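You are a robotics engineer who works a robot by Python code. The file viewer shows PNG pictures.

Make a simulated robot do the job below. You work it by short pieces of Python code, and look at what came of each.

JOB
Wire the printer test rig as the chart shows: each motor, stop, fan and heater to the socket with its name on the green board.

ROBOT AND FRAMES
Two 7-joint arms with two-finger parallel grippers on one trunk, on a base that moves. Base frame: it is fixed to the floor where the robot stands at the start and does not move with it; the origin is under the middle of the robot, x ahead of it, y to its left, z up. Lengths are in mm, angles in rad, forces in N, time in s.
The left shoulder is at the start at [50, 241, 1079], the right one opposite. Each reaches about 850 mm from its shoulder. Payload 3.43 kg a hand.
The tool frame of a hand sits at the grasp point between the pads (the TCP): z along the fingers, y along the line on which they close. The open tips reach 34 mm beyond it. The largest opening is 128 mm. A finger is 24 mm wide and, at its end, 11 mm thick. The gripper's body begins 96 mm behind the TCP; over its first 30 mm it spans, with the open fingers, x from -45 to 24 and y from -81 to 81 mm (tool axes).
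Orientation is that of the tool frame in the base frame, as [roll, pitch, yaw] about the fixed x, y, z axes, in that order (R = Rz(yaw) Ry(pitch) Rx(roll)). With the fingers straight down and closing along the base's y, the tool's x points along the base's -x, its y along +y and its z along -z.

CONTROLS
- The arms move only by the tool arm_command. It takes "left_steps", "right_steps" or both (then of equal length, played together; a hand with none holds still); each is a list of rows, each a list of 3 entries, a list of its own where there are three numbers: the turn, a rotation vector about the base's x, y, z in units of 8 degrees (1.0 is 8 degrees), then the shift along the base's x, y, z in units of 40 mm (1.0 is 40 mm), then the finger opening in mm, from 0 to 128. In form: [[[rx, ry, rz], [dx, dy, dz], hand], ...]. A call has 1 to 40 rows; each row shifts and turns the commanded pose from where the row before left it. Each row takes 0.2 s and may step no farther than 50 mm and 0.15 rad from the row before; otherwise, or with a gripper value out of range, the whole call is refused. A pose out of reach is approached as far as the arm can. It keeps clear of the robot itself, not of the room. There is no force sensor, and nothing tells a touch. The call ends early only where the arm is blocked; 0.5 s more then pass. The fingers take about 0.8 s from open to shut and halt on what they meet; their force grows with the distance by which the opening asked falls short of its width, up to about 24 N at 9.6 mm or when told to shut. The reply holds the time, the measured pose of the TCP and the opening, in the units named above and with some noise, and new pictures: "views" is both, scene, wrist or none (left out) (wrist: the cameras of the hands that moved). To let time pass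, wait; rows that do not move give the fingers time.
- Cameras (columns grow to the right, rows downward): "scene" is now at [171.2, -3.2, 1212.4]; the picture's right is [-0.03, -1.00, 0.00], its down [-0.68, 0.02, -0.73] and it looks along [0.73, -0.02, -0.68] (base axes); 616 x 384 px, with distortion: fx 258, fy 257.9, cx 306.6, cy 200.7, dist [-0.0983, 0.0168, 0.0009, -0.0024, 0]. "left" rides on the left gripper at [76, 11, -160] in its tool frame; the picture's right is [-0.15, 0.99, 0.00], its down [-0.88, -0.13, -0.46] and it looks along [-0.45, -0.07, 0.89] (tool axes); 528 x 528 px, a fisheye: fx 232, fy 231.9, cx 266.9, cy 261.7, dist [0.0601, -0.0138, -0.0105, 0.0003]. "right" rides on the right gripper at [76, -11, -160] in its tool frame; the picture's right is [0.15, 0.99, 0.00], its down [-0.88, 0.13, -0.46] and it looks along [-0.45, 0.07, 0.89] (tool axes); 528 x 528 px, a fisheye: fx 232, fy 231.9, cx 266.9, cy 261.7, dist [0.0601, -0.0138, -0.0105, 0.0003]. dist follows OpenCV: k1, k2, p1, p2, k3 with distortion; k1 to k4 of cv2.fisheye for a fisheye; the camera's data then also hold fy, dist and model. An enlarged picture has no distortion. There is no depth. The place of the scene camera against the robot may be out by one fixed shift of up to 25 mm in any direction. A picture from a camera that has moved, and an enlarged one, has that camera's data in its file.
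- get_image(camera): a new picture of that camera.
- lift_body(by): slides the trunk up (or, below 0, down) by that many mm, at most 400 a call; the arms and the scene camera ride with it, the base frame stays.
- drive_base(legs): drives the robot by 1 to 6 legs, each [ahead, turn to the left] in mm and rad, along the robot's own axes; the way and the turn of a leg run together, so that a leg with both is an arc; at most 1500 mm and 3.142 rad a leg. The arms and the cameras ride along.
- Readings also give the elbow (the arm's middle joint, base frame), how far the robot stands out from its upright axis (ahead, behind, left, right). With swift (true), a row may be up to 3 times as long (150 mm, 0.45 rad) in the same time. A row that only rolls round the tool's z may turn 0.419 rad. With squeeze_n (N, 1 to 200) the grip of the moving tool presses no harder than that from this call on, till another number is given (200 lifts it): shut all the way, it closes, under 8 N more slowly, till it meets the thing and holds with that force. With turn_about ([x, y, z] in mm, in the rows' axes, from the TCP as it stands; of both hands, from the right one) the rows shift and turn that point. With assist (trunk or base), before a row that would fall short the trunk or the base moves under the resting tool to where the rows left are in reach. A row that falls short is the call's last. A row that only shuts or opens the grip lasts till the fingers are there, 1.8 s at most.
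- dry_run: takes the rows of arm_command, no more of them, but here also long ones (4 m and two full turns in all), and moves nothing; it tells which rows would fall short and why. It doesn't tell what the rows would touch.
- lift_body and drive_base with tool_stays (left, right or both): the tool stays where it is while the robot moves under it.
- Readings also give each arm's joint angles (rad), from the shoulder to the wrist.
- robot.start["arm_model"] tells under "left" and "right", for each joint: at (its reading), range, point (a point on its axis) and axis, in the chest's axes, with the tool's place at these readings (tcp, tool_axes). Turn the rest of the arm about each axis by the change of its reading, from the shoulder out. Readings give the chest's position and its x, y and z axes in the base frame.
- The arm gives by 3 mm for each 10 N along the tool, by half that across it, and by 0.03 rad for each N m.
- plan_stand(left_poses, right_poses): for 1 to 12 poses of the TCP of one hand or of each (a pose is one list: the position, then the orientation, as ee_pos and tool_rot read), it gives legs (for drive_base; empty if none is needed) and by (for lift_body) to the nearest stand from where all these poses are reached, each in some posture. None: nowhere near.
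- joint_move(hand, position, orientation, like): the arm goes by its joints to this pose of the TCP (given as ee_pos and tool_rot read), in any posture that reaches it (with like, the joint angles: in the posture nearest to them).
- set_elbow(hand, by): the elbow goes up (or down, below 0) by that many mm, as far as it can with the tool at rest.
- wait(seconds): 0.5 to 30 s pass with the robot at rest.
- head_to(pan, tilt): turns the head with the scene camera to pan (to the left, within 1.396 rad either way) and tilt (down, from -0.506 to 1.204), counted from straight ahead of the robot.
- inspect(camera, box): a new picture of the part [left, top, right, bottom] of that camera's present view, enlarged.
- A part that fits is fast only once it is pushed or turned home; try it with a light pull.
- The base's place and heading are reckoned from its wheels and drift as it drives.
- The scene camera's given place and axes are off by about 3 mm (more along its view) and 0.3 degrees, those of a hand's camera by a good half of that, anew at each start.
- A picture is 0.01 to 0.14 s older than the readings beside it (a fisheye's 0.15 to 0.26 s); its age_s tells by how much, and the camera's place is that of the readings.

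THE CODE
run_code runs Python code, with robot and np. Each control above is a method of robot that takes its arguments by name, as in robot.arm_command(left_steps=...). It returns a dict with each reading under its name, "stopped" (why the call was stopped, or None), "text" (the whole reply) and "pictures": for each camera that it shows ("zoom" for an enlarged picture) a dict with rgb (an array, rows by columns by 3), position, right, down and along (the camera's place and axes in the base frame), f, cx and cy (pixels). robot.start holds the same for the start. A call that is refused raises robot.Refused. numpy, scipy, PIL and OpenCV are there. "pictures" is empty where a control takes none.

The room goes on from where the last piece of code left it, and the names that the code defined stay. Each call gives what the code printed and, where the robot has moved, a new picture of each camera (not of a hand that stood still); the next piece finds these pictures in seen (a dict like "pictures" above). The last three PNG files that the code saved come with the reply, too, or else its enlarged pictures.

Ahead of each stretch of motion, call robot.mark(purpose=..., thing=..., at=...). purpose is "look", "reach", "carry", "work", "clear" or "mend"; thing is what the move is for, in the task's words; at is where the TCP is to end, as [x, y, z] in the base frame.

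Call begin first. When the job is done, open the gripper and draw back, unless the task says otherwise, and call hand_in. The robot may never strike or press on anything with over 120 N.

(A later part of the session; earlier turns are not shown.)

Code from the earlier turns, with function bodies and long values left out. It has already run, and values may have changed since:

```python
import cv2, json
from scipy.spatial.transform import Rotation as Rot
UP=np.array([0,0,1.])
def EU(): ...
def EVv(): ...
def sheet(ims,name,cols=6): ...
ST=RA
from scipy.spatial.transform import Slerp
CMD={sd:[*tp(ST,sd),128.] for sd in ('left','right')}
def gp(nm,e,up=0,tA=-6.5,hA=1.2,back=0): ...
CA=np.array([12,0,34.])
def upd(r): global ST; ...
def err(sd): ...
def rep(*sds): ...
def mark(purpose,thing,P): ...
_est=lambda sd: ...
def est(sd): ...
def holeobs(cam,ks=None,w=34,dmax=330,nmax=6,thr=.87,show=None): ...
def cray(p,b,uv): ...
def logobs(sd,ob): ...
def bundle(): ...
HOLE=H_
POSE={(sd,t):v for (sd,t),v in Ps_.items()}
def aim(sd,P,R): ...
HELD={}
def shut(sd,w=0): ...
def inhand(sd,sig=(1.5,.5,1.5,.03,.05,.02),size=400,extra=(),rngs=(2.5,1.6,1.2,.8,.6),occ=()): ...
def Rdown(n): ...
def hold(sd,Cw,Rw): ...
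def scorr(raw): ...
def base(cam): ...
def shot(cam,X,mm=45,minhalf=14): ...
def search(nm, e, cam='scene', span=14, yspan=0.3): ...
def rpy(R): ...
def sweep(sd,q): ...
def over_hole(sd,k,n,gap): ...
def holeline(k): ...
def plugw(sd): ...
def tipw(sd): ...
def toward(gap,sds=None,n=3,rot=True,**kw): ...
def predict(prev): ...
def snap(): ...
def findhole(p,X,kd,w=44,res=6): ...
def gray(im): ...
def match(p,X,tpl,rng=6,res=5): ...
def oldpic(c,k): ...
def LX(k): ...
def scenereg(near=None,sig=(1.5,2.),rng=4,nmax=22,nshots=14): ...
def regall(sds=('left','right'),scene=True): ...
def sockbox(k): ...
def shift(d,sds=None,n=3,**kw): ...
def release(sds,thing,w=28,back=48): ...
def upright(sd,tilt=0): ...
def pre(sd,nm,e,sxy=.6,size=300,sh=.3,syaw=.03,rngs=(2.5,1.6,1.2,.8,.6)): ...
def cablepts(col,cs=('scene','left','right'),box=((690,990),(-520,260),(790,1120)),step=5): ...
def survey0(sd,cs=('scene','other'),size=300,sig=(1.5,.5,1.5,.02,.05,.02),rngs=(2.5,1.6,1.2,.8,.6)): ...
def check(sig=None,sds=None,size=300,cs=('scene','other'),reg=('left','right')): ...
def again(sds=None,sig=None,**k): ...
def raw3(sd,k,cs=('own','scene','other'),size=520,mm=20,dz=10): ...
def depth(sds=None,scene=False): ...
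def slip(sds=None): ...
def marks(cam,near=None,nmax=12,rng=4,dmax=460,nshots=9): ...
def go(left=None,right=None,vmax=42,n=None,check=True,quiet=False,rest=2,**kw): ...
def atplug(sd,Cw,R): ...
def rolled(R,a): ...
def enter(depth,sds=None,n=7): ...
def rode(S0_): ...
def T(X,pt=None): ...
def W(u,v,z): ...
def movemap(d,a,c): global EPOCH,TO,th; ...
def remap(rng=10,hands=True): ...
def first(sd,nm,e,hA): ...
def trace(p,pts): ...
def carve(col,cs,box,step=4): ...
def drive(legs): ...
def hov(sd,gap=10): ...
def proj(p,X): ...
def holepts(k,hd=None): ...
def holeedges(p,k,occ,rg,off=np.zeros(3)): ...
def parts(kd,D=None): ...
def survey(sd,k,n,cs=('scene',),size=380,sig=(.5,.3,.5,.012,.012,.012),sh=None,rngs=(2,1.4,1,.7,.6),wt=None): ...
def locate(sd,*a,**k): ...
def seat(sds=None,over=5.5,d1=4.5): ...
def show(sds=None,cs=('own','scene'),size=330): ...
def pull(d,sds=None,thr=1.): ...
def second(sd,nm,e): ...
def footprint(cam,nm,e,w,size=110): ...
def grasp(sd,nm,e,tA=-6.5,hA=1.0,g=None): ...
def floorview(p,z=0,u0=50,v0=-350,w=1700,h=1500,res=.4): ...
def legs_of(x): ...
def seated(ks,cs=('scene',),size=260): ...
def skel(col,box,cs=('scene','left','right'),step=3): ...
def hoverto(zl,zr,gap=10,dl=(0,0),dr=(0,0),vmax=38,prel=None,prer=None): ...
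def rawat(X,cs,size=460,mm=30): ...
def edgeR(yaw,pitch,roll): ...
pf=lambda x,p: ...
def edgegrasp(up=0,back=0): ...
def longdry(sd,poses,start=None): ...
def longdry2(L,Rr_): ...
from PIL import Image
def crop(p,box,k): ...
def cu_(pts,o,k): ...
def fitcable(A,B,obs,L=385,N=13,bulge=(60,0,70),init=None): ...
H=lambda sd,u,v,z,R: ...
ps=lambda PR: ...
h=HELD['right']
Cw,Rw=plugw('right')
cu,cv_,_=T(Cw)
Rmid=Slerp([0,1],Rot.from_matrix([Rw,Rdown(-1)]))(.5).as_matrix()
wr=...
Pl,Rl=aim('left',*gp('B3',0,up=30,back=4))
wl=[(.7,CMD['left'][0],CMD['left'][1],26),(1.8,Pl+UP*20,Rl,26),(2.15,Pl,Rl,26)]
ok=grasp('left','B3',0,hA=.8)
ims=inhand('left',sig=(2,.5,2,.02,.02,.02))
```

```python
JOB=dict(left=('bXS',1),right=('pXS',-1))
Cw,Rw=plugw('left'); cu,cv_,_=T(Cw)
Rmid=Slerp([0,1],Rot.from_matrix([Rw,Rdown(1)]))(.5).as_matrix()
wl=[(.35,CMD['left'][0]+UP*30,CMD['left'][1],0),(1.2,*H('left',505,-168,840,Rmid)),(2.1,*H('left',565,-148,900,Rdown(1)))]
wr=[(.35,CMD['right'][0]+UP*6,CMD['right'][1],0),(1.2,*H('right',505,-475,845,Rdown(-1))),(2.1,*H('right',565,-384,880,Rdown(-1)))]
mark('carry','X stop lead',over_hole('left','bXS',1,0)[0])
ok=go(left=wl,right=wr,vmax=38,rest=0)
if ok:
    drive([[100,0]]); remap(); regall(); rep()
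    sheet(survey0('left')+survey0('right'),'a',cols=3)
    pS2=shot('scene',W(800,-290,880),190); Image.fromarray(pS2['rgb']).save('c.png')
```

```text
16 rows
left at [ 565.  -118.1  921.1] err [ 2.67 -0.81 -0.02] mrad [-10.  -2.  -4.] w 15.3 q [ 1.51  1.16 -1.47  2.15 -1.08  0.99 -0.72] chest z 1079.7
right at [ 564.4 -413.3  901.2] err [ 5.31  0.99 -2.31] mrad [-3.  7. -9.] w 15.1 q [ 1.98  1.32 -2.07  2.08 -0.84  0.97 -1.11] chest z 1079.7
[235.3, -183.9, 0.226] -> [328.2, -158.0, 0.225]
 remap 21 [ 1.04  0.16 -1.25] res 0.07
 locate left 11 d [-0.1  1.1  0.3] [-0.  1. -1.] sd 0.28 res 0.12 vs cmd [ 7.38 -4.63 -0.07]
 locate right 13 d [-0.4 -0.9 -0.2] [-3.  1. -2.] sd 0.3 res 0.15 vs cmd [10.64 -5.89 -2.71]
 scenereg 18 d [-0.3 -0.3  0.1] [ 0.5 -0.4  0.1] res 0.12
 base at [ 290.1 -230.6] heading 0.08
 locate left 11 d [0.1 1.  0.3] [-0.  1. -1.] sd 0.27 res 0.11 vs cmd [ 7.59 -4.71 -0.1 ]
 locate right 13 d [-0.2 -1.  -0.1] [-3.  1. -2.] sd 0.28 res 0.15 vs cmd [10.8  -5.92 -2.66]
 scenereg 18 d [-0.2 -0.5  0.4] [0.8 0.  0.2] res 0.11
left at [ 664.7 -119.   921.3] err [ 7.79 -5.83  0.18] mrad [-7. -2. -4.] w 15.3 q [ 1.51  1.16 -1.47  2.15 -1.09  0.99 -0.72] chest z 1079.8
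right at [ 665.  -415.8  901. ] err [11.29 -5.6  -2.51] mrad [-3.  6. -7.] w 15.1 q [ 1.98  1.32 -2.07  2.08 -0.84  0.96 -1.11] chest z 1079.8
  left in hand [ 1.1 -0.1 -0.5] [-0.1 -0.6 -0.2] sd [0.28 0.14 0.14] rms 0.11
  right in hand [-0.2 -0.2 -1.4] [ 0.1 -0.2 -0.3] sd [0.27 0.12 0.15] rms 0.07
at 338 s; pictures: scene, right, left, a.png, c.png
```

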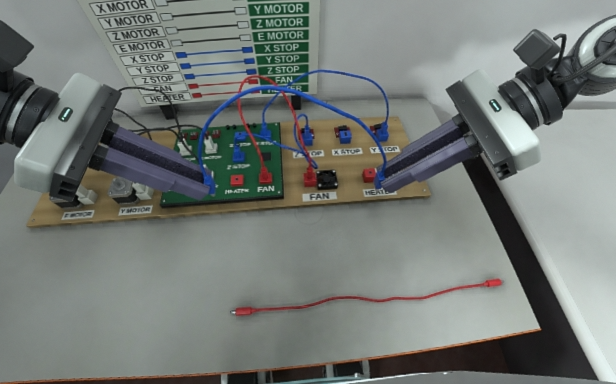

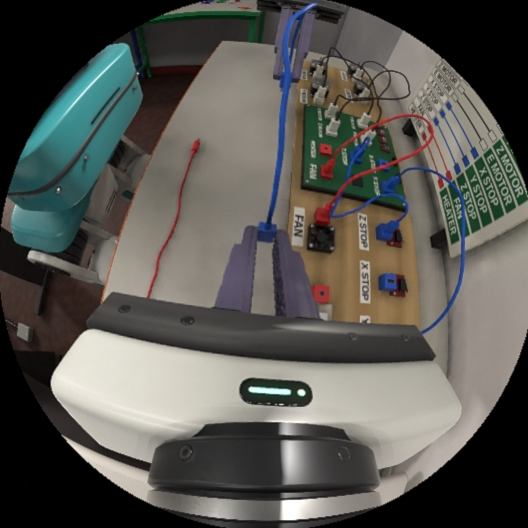

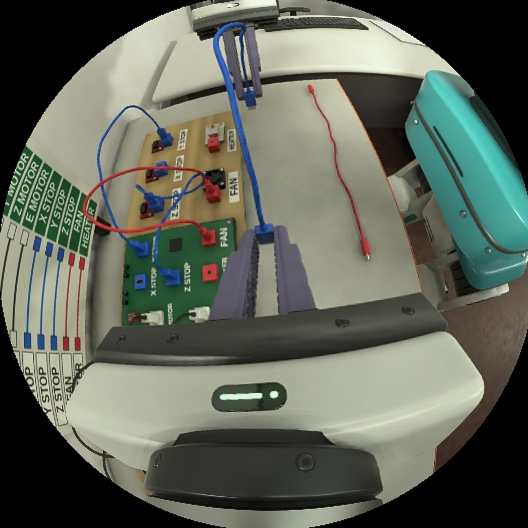

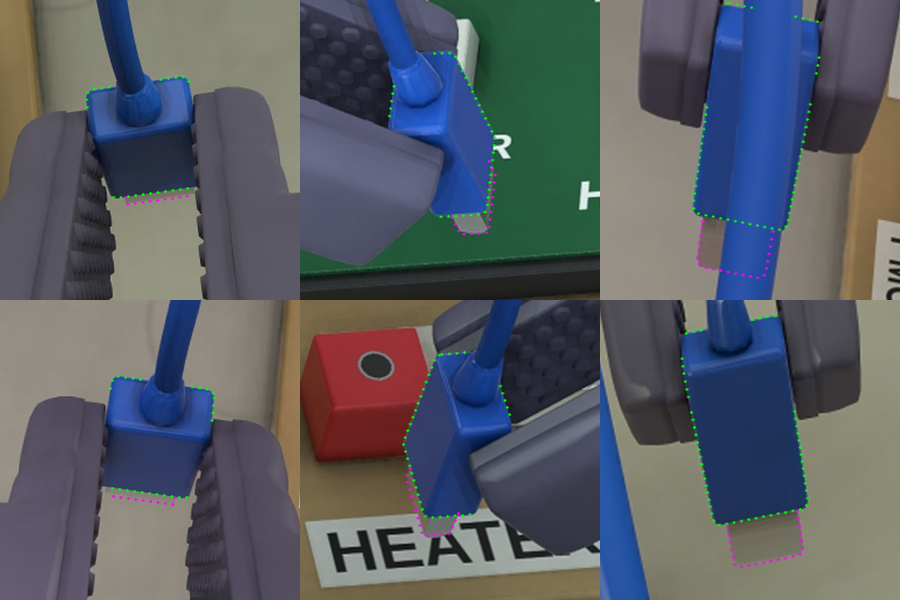

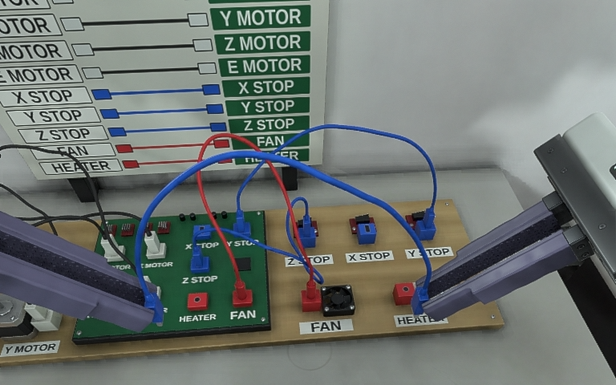

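```python
for col,box in(('R',((740,920),(-330,-170),(815,1020))),('B',((740,960),(-500,-130),(815,1000))),('B',((620,730),(-420,-120),(900,1060)))):
    K=skel(col,box); print(col); print(K[np.argsort(K[:,1])].round(0).astype(int).tolist())
pR=shot('right',W(860,-40,860),130); pL=shot('left',W(860,-30,860),130); pS=shot('scene',W(860,-30,860),130)
sheet([pR['rgb'],pL['rgb']],'a'); Image.fromarray(pS['rgb']).save('c.png')
K=skel('K',((780,970),(-130,60),(820,930))); print(K[np.argsort(K[:,1])].round(0).astype(int).tolist())
```

```text
R
[[753, -294, 824], [757, -288, 843], [769, -281, 861], [782, -277, 873], [802, -271, 888], [778, -269, 918], [818, -265, 900], [832, -257, 908], [852, -239, 921], [914, -231, 890], [898, -226, 902], [861, -222, 927], [882, -221, 913], [846, -212, 937], [758, -208, 823], [873, -207, 917], [879, -206, 886], [860, -203, 929], [770, -203, 850], [787, -193, 868], [846, -186, 922], [807, -184, 884], [825, -179, 901], [917, -171, 869]]
B
[[864, -460, 855], [864, -452, 872], [862, -438, 892], [862, -419, 908], [828, -406, 835], [862, -401, 917], [858, -384, 923], [863, -362, 927], [799, -355, 852], [802, -353, 886], [875, -348, 922], [795, -336, 907], [895, -335, 911], [832, -334, 948], [869, -330, 929], [849, -328, 940], [884, -323, 918], [787, -322, 917], [880, -301, 917], [808, -294, 852], [801, -294, 870], [776, -290, 905], [853, -285, 844], [879, -280, 908], [821, -273, 818], [835, -272, 831], [768, -258, 847], [878, -243, 879], [772, -238, 857], [782, -228, 872], [812, -227, 851], [788, -226, 849], [789, -215, 859], [876, -208, 816], [856, -204, 816], [802, -198, 848], [840, -192, 819], [953, -175, 930], [936, -171, 938], [820, -166, 823], [906, -159, 934], [911, -158, 911], [905, -158, 954], [954, -155, 930], [938, -151, 938], [919, -150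, 948]]
B
[[665, -388, 903], [662, -363, 968], [659, -363, 986], [659, -341, 990], [657, -326, 1004], [660, -321, 984], [655, -306, 1018], [660, -280, 1029], [659, -279, 968], [661, -269, 954], [669, -252, 1034], [659, -246, 971], [659, -230, 985], [670, -213, 1026], [656, -211, 992], [666, -194, 938], [666, -186, 1011], [665, -167, 987], [664, -156, 964], [664, -149, 936], [664, -148, 908]]
[[780, -130, 898], [844, -127, 913], [791, -126, 923], [827, -125, 841], [828, -125, 873], [809, -124, 870], [787, -122, 881], [858, -118, 922], [968, -118, 830], [822, -115, 928], [963, -115, 857], [867, -114, 820], [783, -113, 893], [828, -112, 826], [853, -110, 846], [854, -110, 905], [789, -106, 923], [793, -100, 868], [785, -100, 882], [804, -98, 827], [869, -98, 825], [871, -97, 910], [862, -96, 898], [962, -93, 880], [845, -92, 823], [963, -91, 834], [965, -90, 901], [819, -86, 865], [828, -86, 845], [854, -85, 831], [867, -84, 928], [939, -82, 895], [939, -82, 916], [782, -81, 843], [792, -81, 913], [796, -80, 889], [835, -80, 921], [798, -79, 820], [918, -76, 889], [924, -73, 865], [885, -72, 898], [935, -68, 878], [945, -67, 847], [877, -66, 884], [878, -66, 820], [831, -63, 878], [962, -63, 857], [818, -62, 892], [788, -61, 836], [789, -61, 928], [945, -61, 892], [918, -61, 913], [943, -60, 922], [872, -59, 925], [901, -59, 838], [946, -58, 866], [830, -58, 925], [844, -56, 916], [849, -56, 890], [864, -56, 834], [847, -52, 861], [927, -52, 865], [873, -51, 870], [954, -51, 845], [897, -49, 890], [933, -49, 883], [888, -40, 870], [838, -40, 918], [786, -40, 898], [826, -40, 900], [853, -38, 907], [812, -38, 875], [858, -37, 889], [840, -36, 849], [870, -34, 857], [851, -33, 835], [783, -32, 829], [872, -31, 825], [927, -28, 826], [861, -28, 920], [907, -24, 872], [943, -24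, 852], [969, -24, 828], [945, -22, 913], [956, -17, 839], [964, -16, 878], [952, -15, 889], [963, -14, 906], [912, -12, 893], [876, -10, 915], [963, -8, 926], [965, -5, 833], [966, -3, 855], [924, -1, 879], [964, 2, 906], [964, 4, 879], [783, 50, 876], [926, 56, 889]]
at 338 s; pictures: a.png, c.png
```

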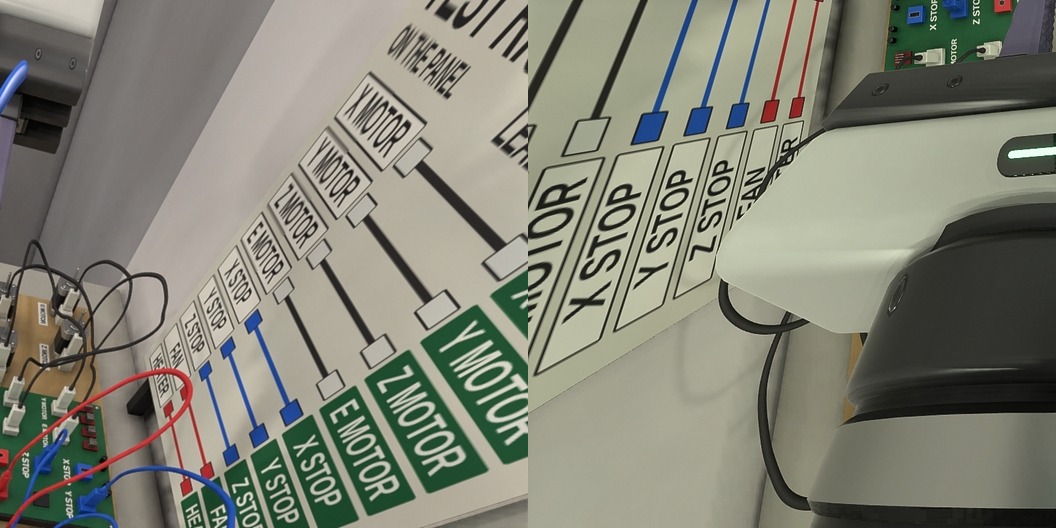

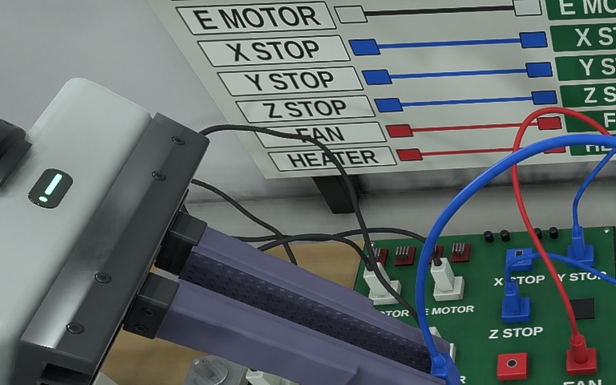

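```python
Pl,Rl=hov('left',10); Pr,Rr=hov('right',10)
wl=[(1,*H('left',790,-144,905,Rdown(1))),(1.7,*H('left',872,-148,890,Rdown(1))),(2.5,Pl+UP*16,Rl,0),(2.9,Pl,Rl,0)]
wr=[(1,*H('right',760,-384,862,Rdown(-1))),(1.7,*H('right',818,-384,838,Rdown(-1))),(2.5,Pr+UP*10-EU()*2,Rr,0),(2.9,Pr,Rr,0)]
mark('carry','X stop lead',over_hole('left','bXS',1,0)[0])
ok=go(left=wl,right=wr,vmax=30)
if ok:
    regall(); ims=survey('left','bXS',1,cs=('scene','other'),size=330)+survey('right','pXS',-1,cs=('scene','other'),size=330); sheet(ims,'a',cols=3)
    pS2=shot('scene',W(850,-270,860),170); Image.fromarray(pS2['rgb']).save('c.png')
```

```text
19 rows
left at [ 877.8 -123.8  837.2] err [ 7.14 -4.63  0.13] mrad [-6.  0. -1.] w 15.3 q [ 1.34  0.58 -1.41  1.07 -1.01  1.19 -1.26] chest z 1082.5
right at [ 862.9 -414.2  835.4] err [10.84 -5.69 -1.25] mrad [-5. -1. -9.] w 15.1 q [ 1.59  0.73 -1.91  1.12 -0.58  1.11 -1.53] chest z 1082.5
 locate left 10 d [ 0.9 -0.6 -0.6] [-2.  1. -2.] sd 0.24 res 0.19 vs cmd [ 7.6  -5.52 -0.65]
 locate right 13 d [ 1.6 -1.8 -0.2] [-3.  2. -1.] sd 0.23 res 0.57 vs cmd [12.49 -6.7  -1.92]
 scenereg 23 d [-0.3 -0.7  0.3] [ 0.9 -0.4  0.6] res 0.15
  left bXS tip-hole [ 0.1  -0.84  9.69] tilt [0.  0.  0.5] | in hand [ 0.9 -0.2 -0.4] [-0.4 -0.6 -0.2] hand d [-0.14 -0.11  0.06] hole pts 18
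  right pXS tip-hole [ 1.61 -0.79 10.75] tilt [ 0.  -0.3 -0.6] | in hand [-0.2 -0.1 -1.3] [ 0.6  0.  -0.2] hand d [-0.33  0.14  0.06] hole pts 15
at 343 s; pictures: scene, right, left, a.png, c.png
```

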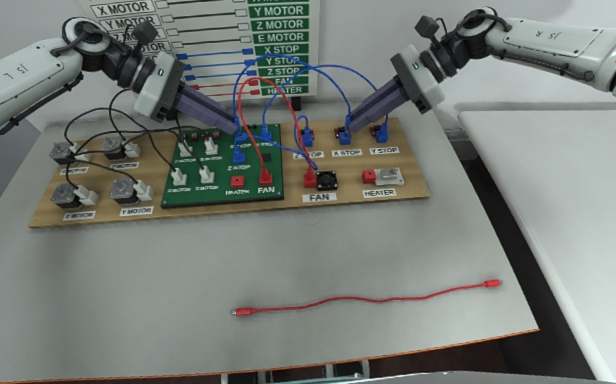

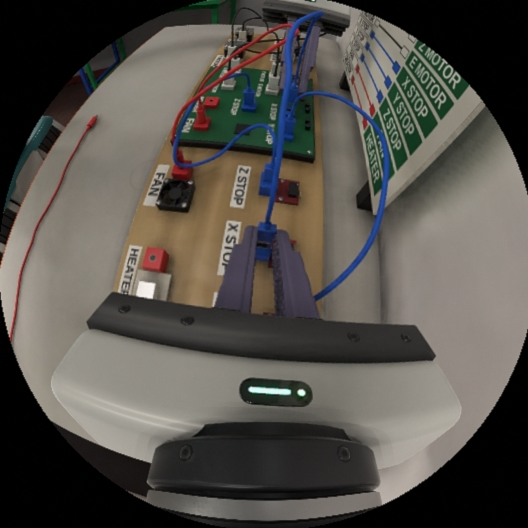

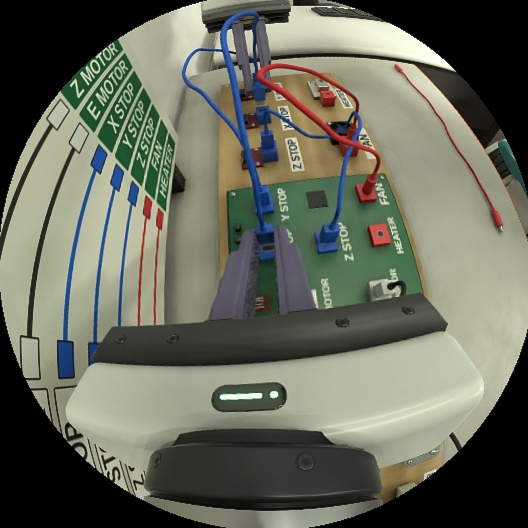

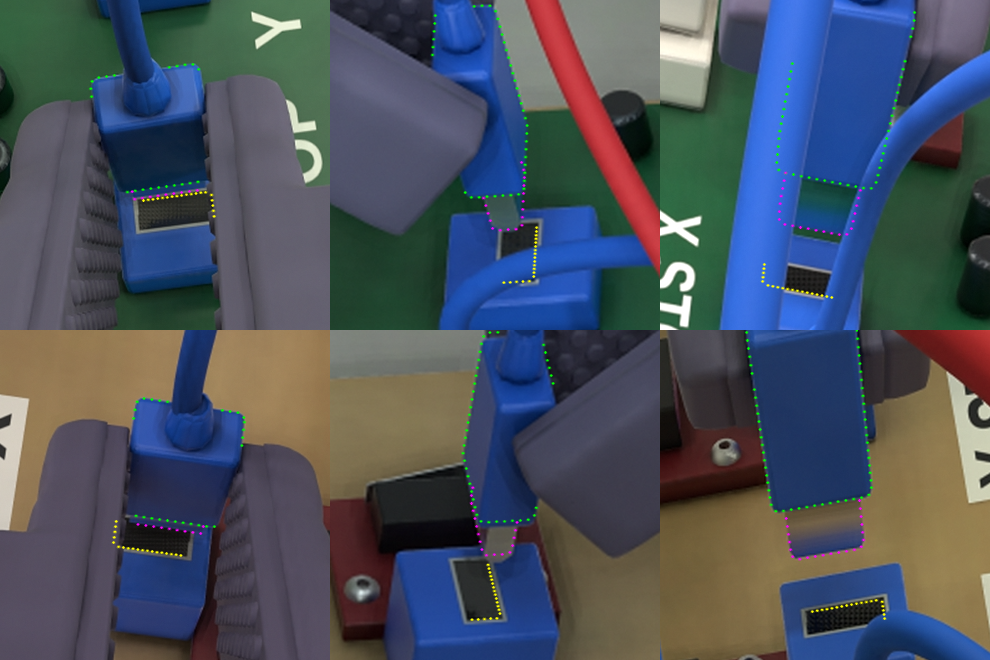

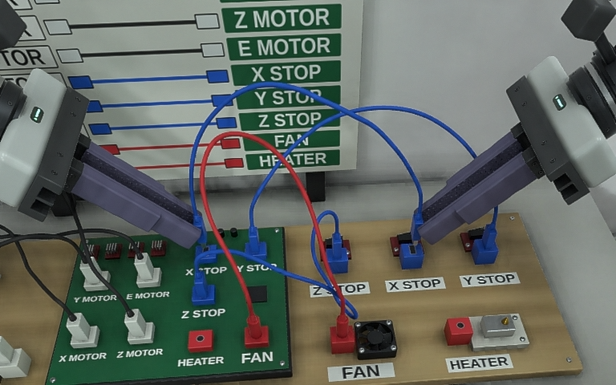

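```python
for sd in JOB: POSE.pop((sd,ST['t']),None)
regall(); ims=survey('left','bXS',1,cs=('scene',),size=400)+survey('right','pXS',-1,cs=('scene','other'),size=400); sheet(ims,'a',cols=3)
```

```text
locate left 10 d [ 0.9 -0.6 -0.6] [-2.  1. -2.] sd 0.24 res 0.19 vs cmd [ 7.6  -5.52 -0.65]
 locate right 13 d [ 1.6 -1.8 -0.2] [-3.  2. -1.] sd 0.23 res 0.57 vs cmd [12.49 -6.7  -1.92]
 scenereg 23 d [-0.3 -0.7  0.3] [ 0.9 -0.4  0.6] res 0.15
  left bXS tip-hole [ 0.06 -0.85  9.83] tilt [-0.  -0.1  0.5] | in hand [ 0.8 -0.2 -0.4] [-0.4 -0.6 -0.4] hand d [-0.19 -0.11  0.08] hole pts 18
  right pXS tip-hole [ 1.57 -0.76 10.78] tilt [ 0.1 -0.3 -0.9] | in hand [-0.3 -0.2 -1.3] [ 0.9  0.1 -0.2] hand d [-0.34  0.14  0.06] hole pts 15
at 343 s; pictures: a.png
```

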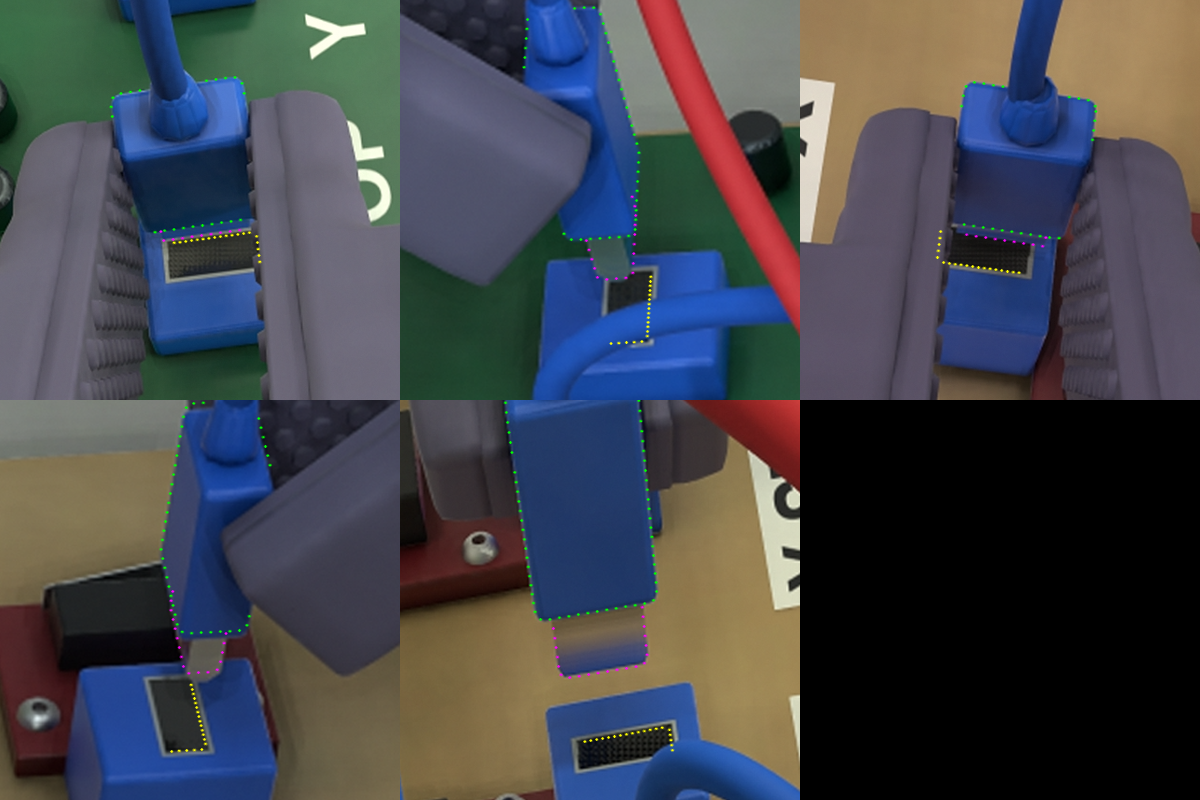

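```python
mark('work','X stop lead',over_hole('left','bXS',1,-9)[0])
ok=seat(['left','right'],over=5.8); print(ok); show(['left','right'],cs=('own','scene','other'),size=360); rep()
```

```text
locate left 11 d [ 1.7 -0.7 -0.2] [-1.  1. -2.] sd 0.22 res 0.14 vs cmd [ 7.12 -5.24  1.24]
   left bXS tip-hole [-0.09  0.16 -2.54] w 15.3
 locate right 12 d [ 1.1 -1.6 -0.3] [-3.  1. -1.] sd 0.18 res 0.86 vs cmd [10.51 -6.21  2.09]
   right pXS tip-hole [-1.74  0.82 -0.21] w 15.1
NOT IN {'left': np.float64(2.5360713918674946), 'right': np.float64(0.213460949608816)}
False
left at [ 876.6 -123.5  824.6] err [ 5.66 -5.2   1.86] mrad [-10.  -5.   0.] w 15.3 q [ 1.31  0.57 -1.4   1.05 -1.    1.19 -1.3 ] chest z 1083.1
right at [ 860.  -412.8  825.3] err [ 8.85 -5.16  3.87] mrad [ 8.  3. -5.] w 15.1 q [ 1.56  0.72 -1.9   1.08 -0.57  1.13 -1.57] chest z 1083.1
at 345 s; pictures: scene, right, left, a.png
```

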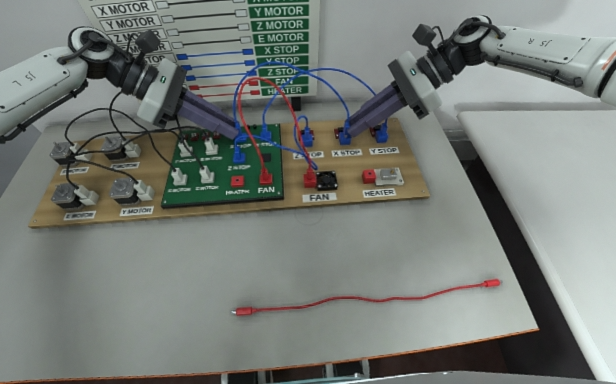

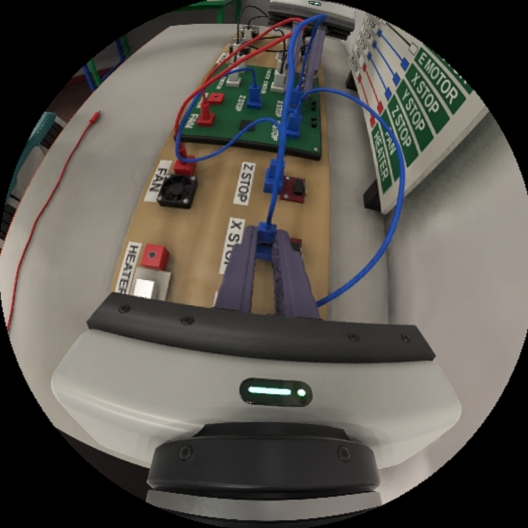

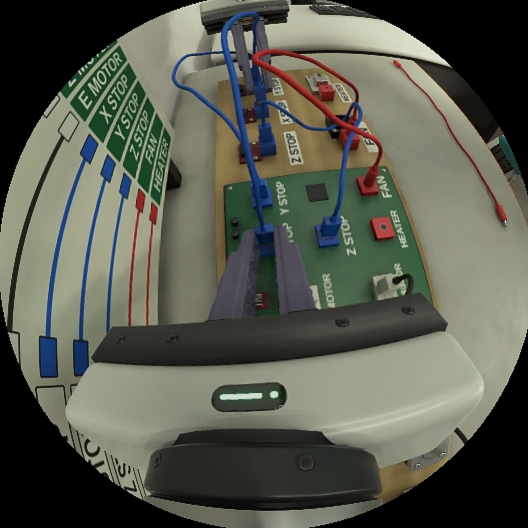

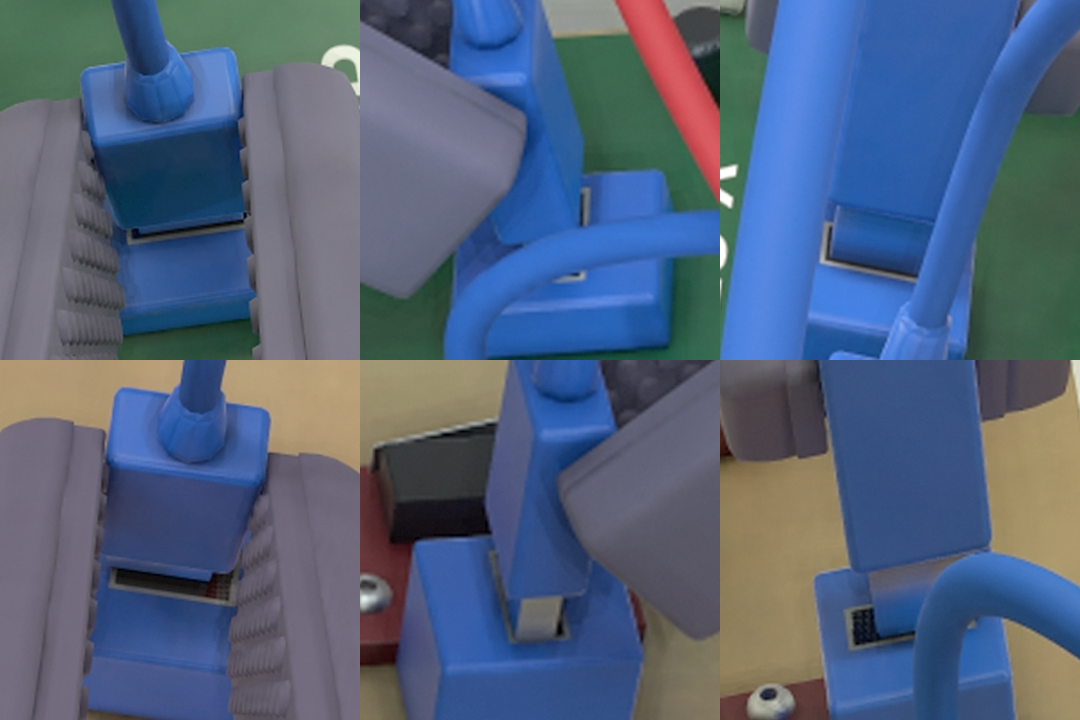

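```python
ims=survey('right','pXS',-1,cs=('scene','other'),size=400)
d=HOLE['pXS']-tipw('right'); d[2]=0; print(T(d))
mark('mend','X stop lead',over_hole('right','pXS',-1,-3)[0])
P0,R0=CMD['right'][:2]
ok=go(right=[(1,P0+UP*2.6,R0,0),(2.2,P0+UP*2.4+d+EU()*.15,R0,0),(3.4,P0+d+EU()*.15,R0,0)],n=5,quiet=True)
depth(['right']); show(['right'],cs=('own','scene','other'),size=400)
```

```text
right pXS tip-hole [-1.98  1.19 -0.51] tilt [0.6 0.1 0.4] | in hand [ 0.  -0.2 -1.5] [ 0.7  0.  -0.3] hand d [-0.16  0.21 -0.02] hole pts 17
[ 1.98 -1.19  0.  ]
 locate right 12 d [ 0.8 -1.5  0. ] [-4.  1. -1.] sd 0.17 res 0.17 vs cmd [10.33 -5.63 -0.02]
   right pXS tip-hole [ 0.01  0.34 -2.62] w 15.1
at 346 s; pictures: scene, a.png
```

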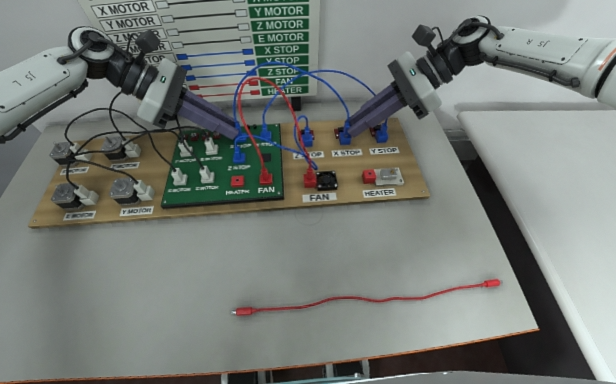

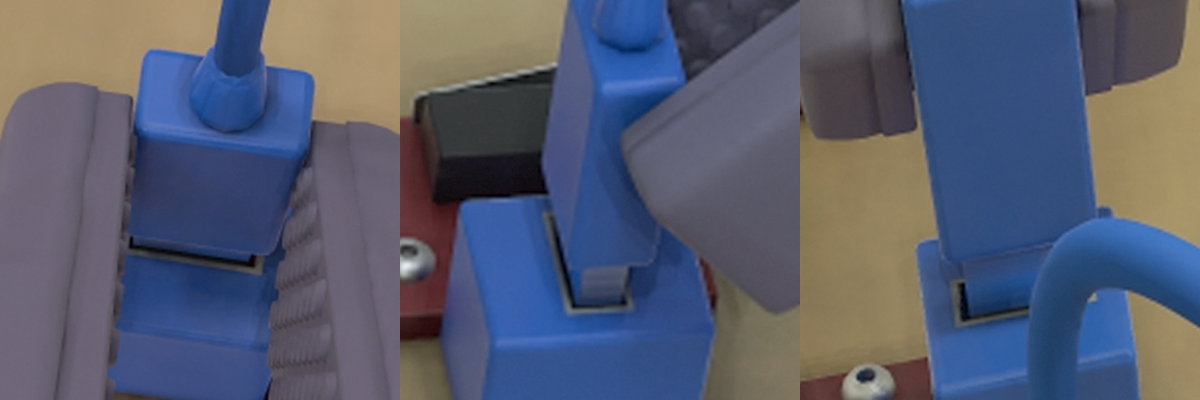

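```python
mark('work','X stop lead',over_hole('left','bXS',1,-9)[0])
shift({sd:-UP*(8.9-4.5+5.8) for sd in JOB},n=6,quiet=True); depth(); scenereg(np.mean([HOLE[JOB[sd][0]] for sd in JOB],0)); slip()
show(['left','right'],cs=('own','scene','other'),size=360); rep()
```

```text
locate left 12 d [ 0.8 -0.3  0. ] [-1.  1. -2.] sd 0.18 res 0.16 vs cmd [ 7.23 -5.11  5.23]
   left bXS tip-hole [ 0.15  0.11 -8.63] w 15.3
 locate right 13 d [ 1.  -0.8  0.6] [-4.  1. -2.] sd 0.16 res 0.15 vs cmd [10.66 -5.83  3.46]
   right pXS tip-hole [ 0.48  0.34 -9.19] w 15.1
 scenereg 23 d [-0.1 -0.4  0.4] [ 0.6 -0.   0.3] res 0.17
   left rear-face fit [-0.07  0.07  0.01] sd [0.1  0.13 0.08] depth 8.57
   right rear-face fit [ 0.07 -0.14  0.02] sd [0.1  0.07 0.07] depth 9.27
left at [ 877.6 -123.9  818.5] err [ 6.69 -5.64  5.96] mrad [-15.  -7.   0.] w 15.3 q [ 1.32  0.57 -1.44  1.04 -0.97  1.17 -1.32] chest z 1081.9
right at [ 863.  -413.5  814.2] err [ 9.65 -4.63  2.97] mrad [10. -0. -4.] w 15.1 q [ 1.53  0.7  -1.89  1.05 -0.57  1.13 -1.59] chest z 1081.9
at 348 s; pictures: scene, right, left, a.png
```

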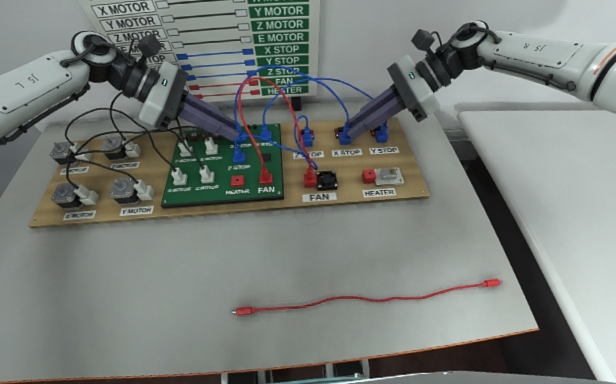

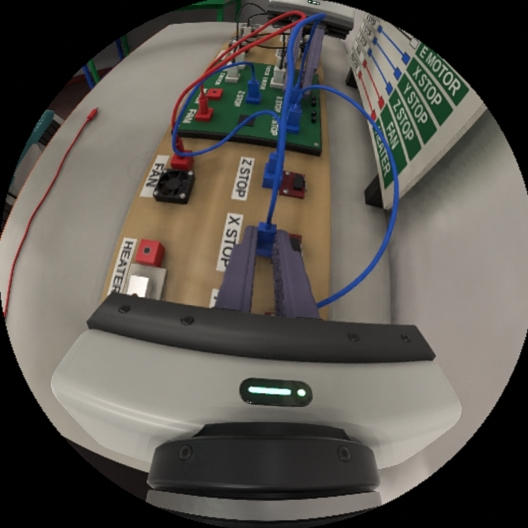

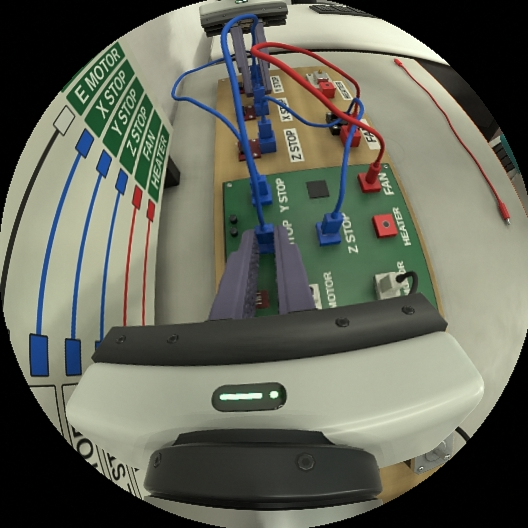

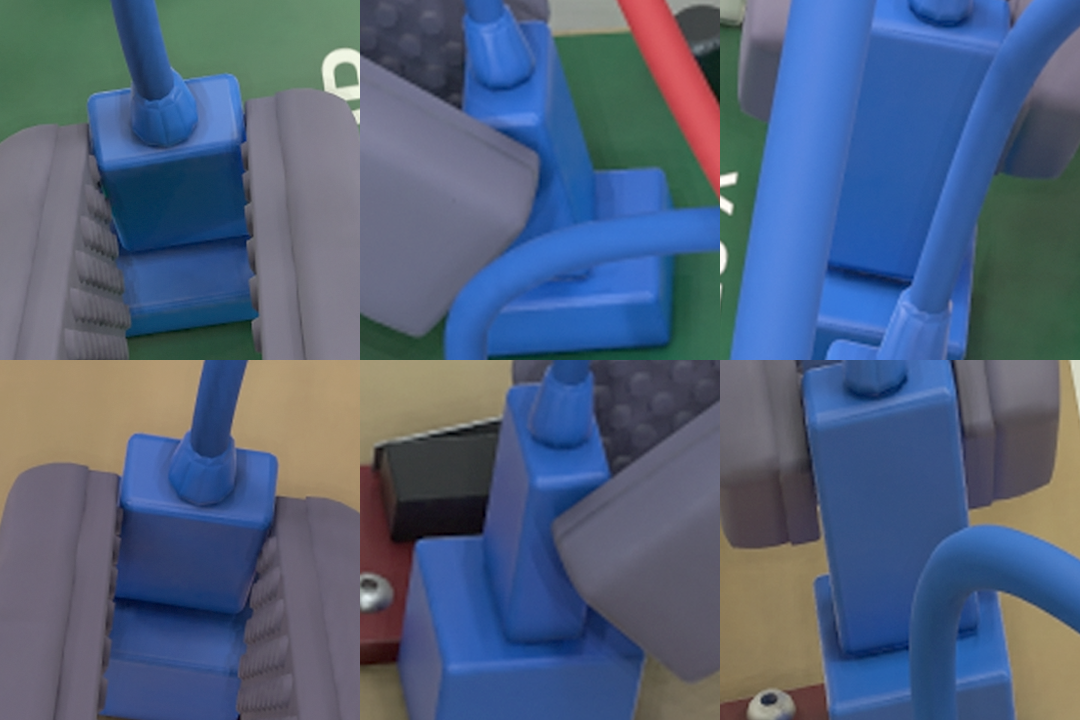

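```python
shift({'left':-UP*2},n=2,quiet=True); depth(['left']); locate('right',near=HOLE['bXS']); scenereg(HOLE['bXS']); slip(['left']); show(['left'],cs=('own','scene','other'),size=360)
```

```text
locate left 12 d [ 1.3  0.7 -0.3] [-2. -1. -1.] sd 0.18 res 0.16 vs cmd [ 7.09 -4.83  6.73]
   left bXS tip-hole [ 0.19  0.22 -9.01] w 15.3
 locate right 12 d [ 1.1 -0.8  0.5] [-3.  1. -3.] sd 0.23 res 0.18 vs cmd [10.51 -5.64  3.32]
 scenereg 22 d [-0.2 -0.1  0.5] [ 0.  -0.  -0.2] res 0.22
   left rear-face fit [ 0.18  0.   -0.12] sd [0.1  0.14 0.08] depth 9.18
at 349 s; pictures: scene, a.png
```

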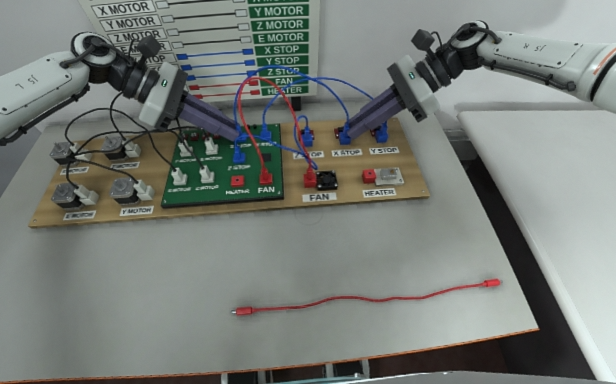

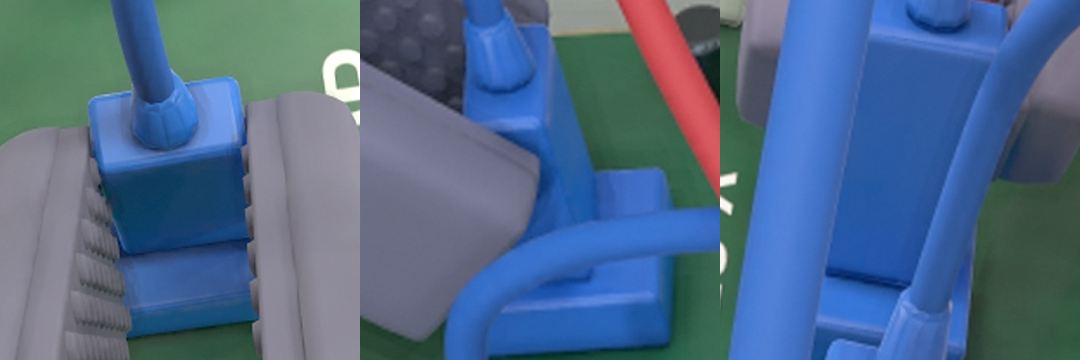

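```python
mark('work','X stop lead',CMD['left'][0])
ok=pull(dict(left=9.2,right=7.1)); print(ok)
if ok:
    print(release(['left','right'],'X stop lead',back=55)); rep()
    pS2=shot('scene',W(850,-270,860),230); Image.fromarray(pS2['rgb']).save('c.png')
    pR=shot('right',W(860,-60,860),110); pL=shot('left',W(870,-450,860),110); sheet([pR['rgb'],pL['rgb']],'a')
```

```text
locate left 12 d [ 0.6  0.3 -1. ] [-2.  0. -2.] sd 0.18 res 0.15 vs cmd [ 7.46 -5.43 -2.11]
   left bXS tip-hole [ 0.17  0.23 -9.06] w 15.3
 locate right 13 d [ 0.6 -1.   0.4] [ 0. -0. -2.] sd 0.15 res 0.14 vs cmd [10.7  -5.56 -3.28]
   right pXS tip-hole [ 0.49  0.28 -9.07] w 15.1
moved {'left': -0.05, 'right': 0.26}
True
True
left at [879.1 -83.9 859.3] err [ 7.77 -4.57  0.77] mrad [-5. -3. -0.] w 28.0 q [ 1.4   0.65 -1.41  1.06 -0.96  1.28 -1.3 ] chest z 1078.3
right at [ 864.6 -452.4  855. ] err [10.52 -4.36 -1.91] mrad [-0.  5. -3.] w 27.9 q [ 1.64  0.76 -1.94  1.04 -0.54  1.24 -1.59] chest z 1078.3
at 352 s; pictures: scene, right, left, c.png, a.png
```

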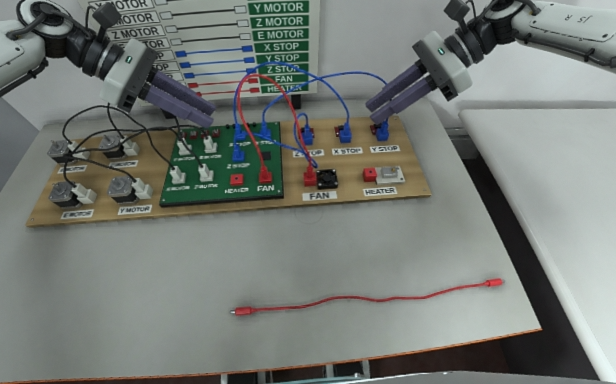

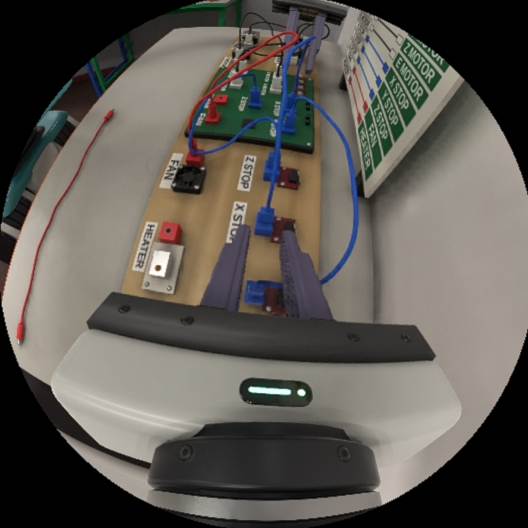

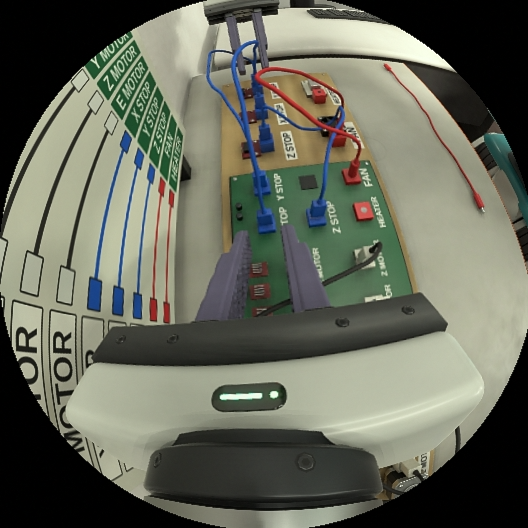

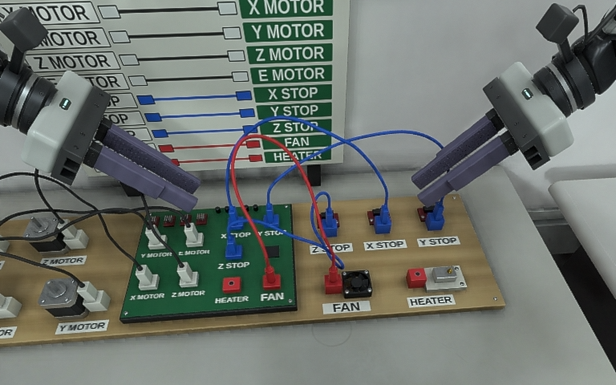

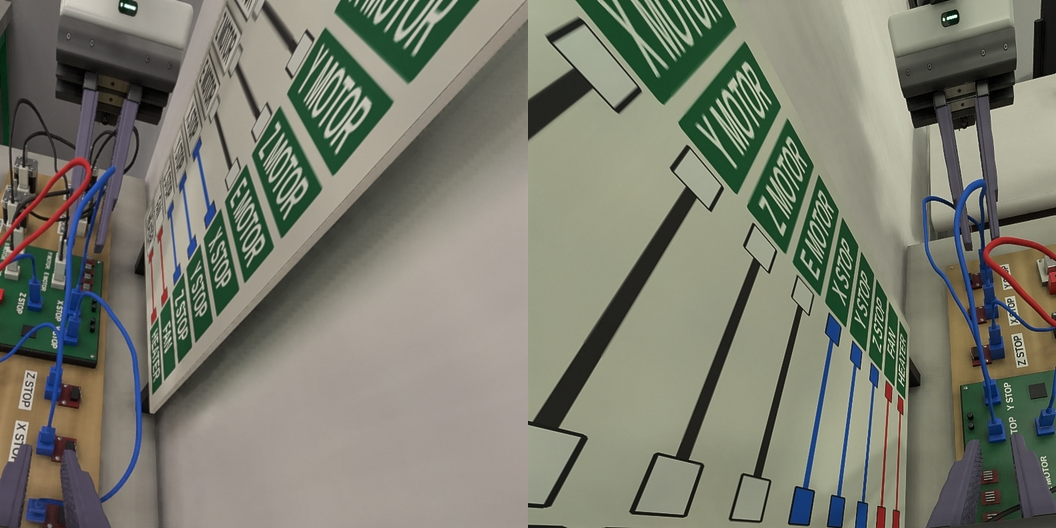

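```python
RLl=CMD['left'][1]; RR=CMD['right'][1]; PLc=CMD['left'][0]; PRc=CMD['right'][0]
mark('clear','X stop lead',W(790,-65,935))
wl=[(1,PLc+UP*66+EVv()*14,RLl,28),(2,PLc+UP*78+EVv()*20-EU()*95,RLl,28)]
wr=[(1,PRc+UP*48-EVv()*30-EU()*8,RR,28),(2,PRc+UP*58-EVv()*42-EU()*95,RR,28)]
ok=go(left=wl,right=wr,vmax=30,rest=0,quiet=True)
if ok:
    mark('reach','heater lead',W(720,-65,935))
    drive([[-62,0]]); upd(robot.wait(seconds=.5)) if False else None; remap(); rep()
    ims=[search('R2',e,'scene',span=8,yspan=.15) for e in (0,1)]; sheet(ims+seated(['bXS','pXS','pYS','bYS','bY','bE','bZ','bX','pY','pZ'],size=300),'a',cols=4)
```

```text
[328.2, -158.0, 0.225] -> [267.7, -174.0, 0.222]
 remap 24 [-0.11 -0.16  0.02] res 0.11
 locate left 13 d [0.3 1.  0.2] [1. 1. 0.] sd 0.32 res 0.12 vs cmd [ 5.72 -2.22  1.52]
 locate right 10 d [ 0.4 -1.1 -0.2] [-1. -0. -1.] sd 0.29 res 0.1 vs cmd [ 8.5  -2.83 -4.1 ]
 scenereg 22 d [-0.6 -0.4  0.5] [0.3 0.3 0.4] res 0.2
 base at [ 228.  -232.7] heading -0.09
left at [720.2 -66.1 938.1] err [ 5.16 -3.19  1.57] mrad [-5. -3.  3.] w 28.0 q [ 1.5   0.98 -1.39  1.59 -0.94  1.25 -1.04] chest z 1078.4
right at [ 705.  -494.   911.3] err [ 8.53 -0.36 -3.61] mrad [ 1.  5. -2.] w 27.9 q [ 1.87  1.14 -1.98  1.52 -0.65  1.24 -1.43] chest z 1078.4
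R2 0 ['scene'] [ 521.99 -168.2   755.17] yaw 89.7 zt 749.35 rms 0.06
R2 1 ['scene'] [ 521.48 -589.65  755.17] yaw -90.0 zt 749.35 rms 0.08
bXS gap -0.37 +-0.29 | pXS gap -0.29 +-0.26 | pYS gap -0.22 +-0.22 | bYS gap 0.03 +-0.32 | bY gap -0.02 +-0.23 | bE gap -0.27 +-0.25 | bZ gap 0.54 +-0.28 | bX gap -0.17 +-0.22 | pY gap -0.07 +-0.20 | pZ gap -0.32 +-0.33 |
at 356 s; pictures: scene, right, left, a.png
```

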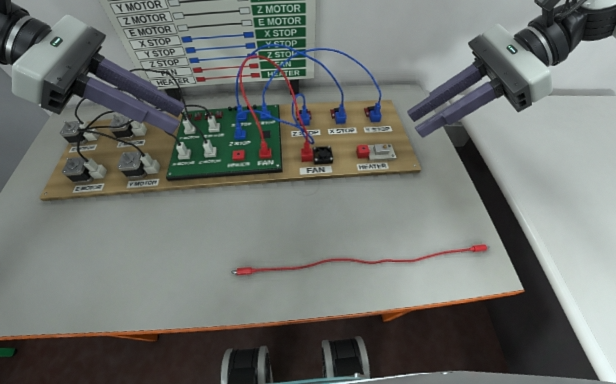

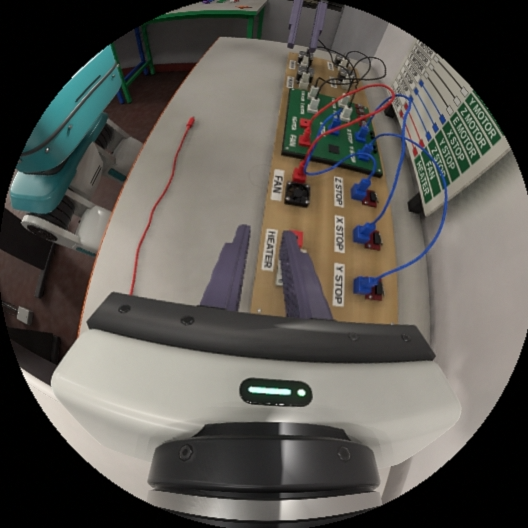

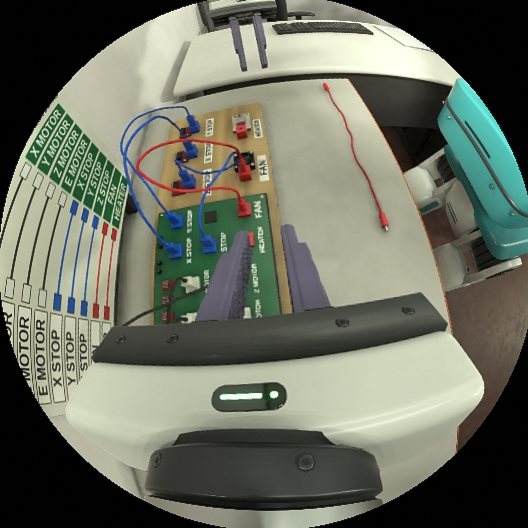

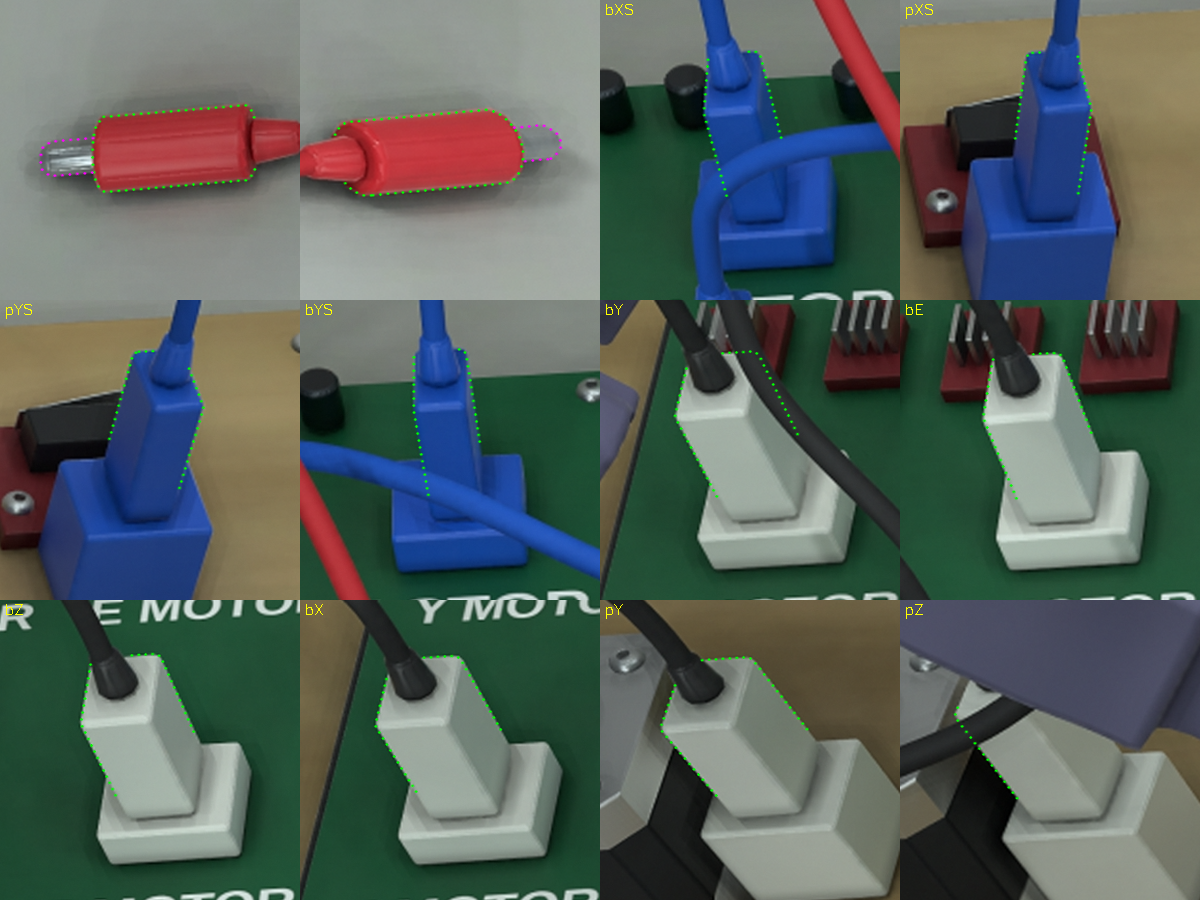

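```python
X=W(753,-450,780); pS=shot('scene',X,45); pL=shot('left',X,50); pR=shot('right',X,60)
ims=[]
for p in (pS,pL,pR):
    im=p['rgb'].copy()
    for z,c in((781.4,(255,255,0)),(791.4,(0,255,255))):
        for v in (-430,-440,-450,-460,-470,-480):
            q=proj(p,W(753,v,z)); cv2.circle(im,(int(q[0]),int(q[1])),2,c,-1)
    ims.append(im)
sheet([ims[1],ims[2]],'a'); Image.fromarray(ims[0]).save('c.png')
```

```text
at 356 s; pictures: a.png, c.png
```

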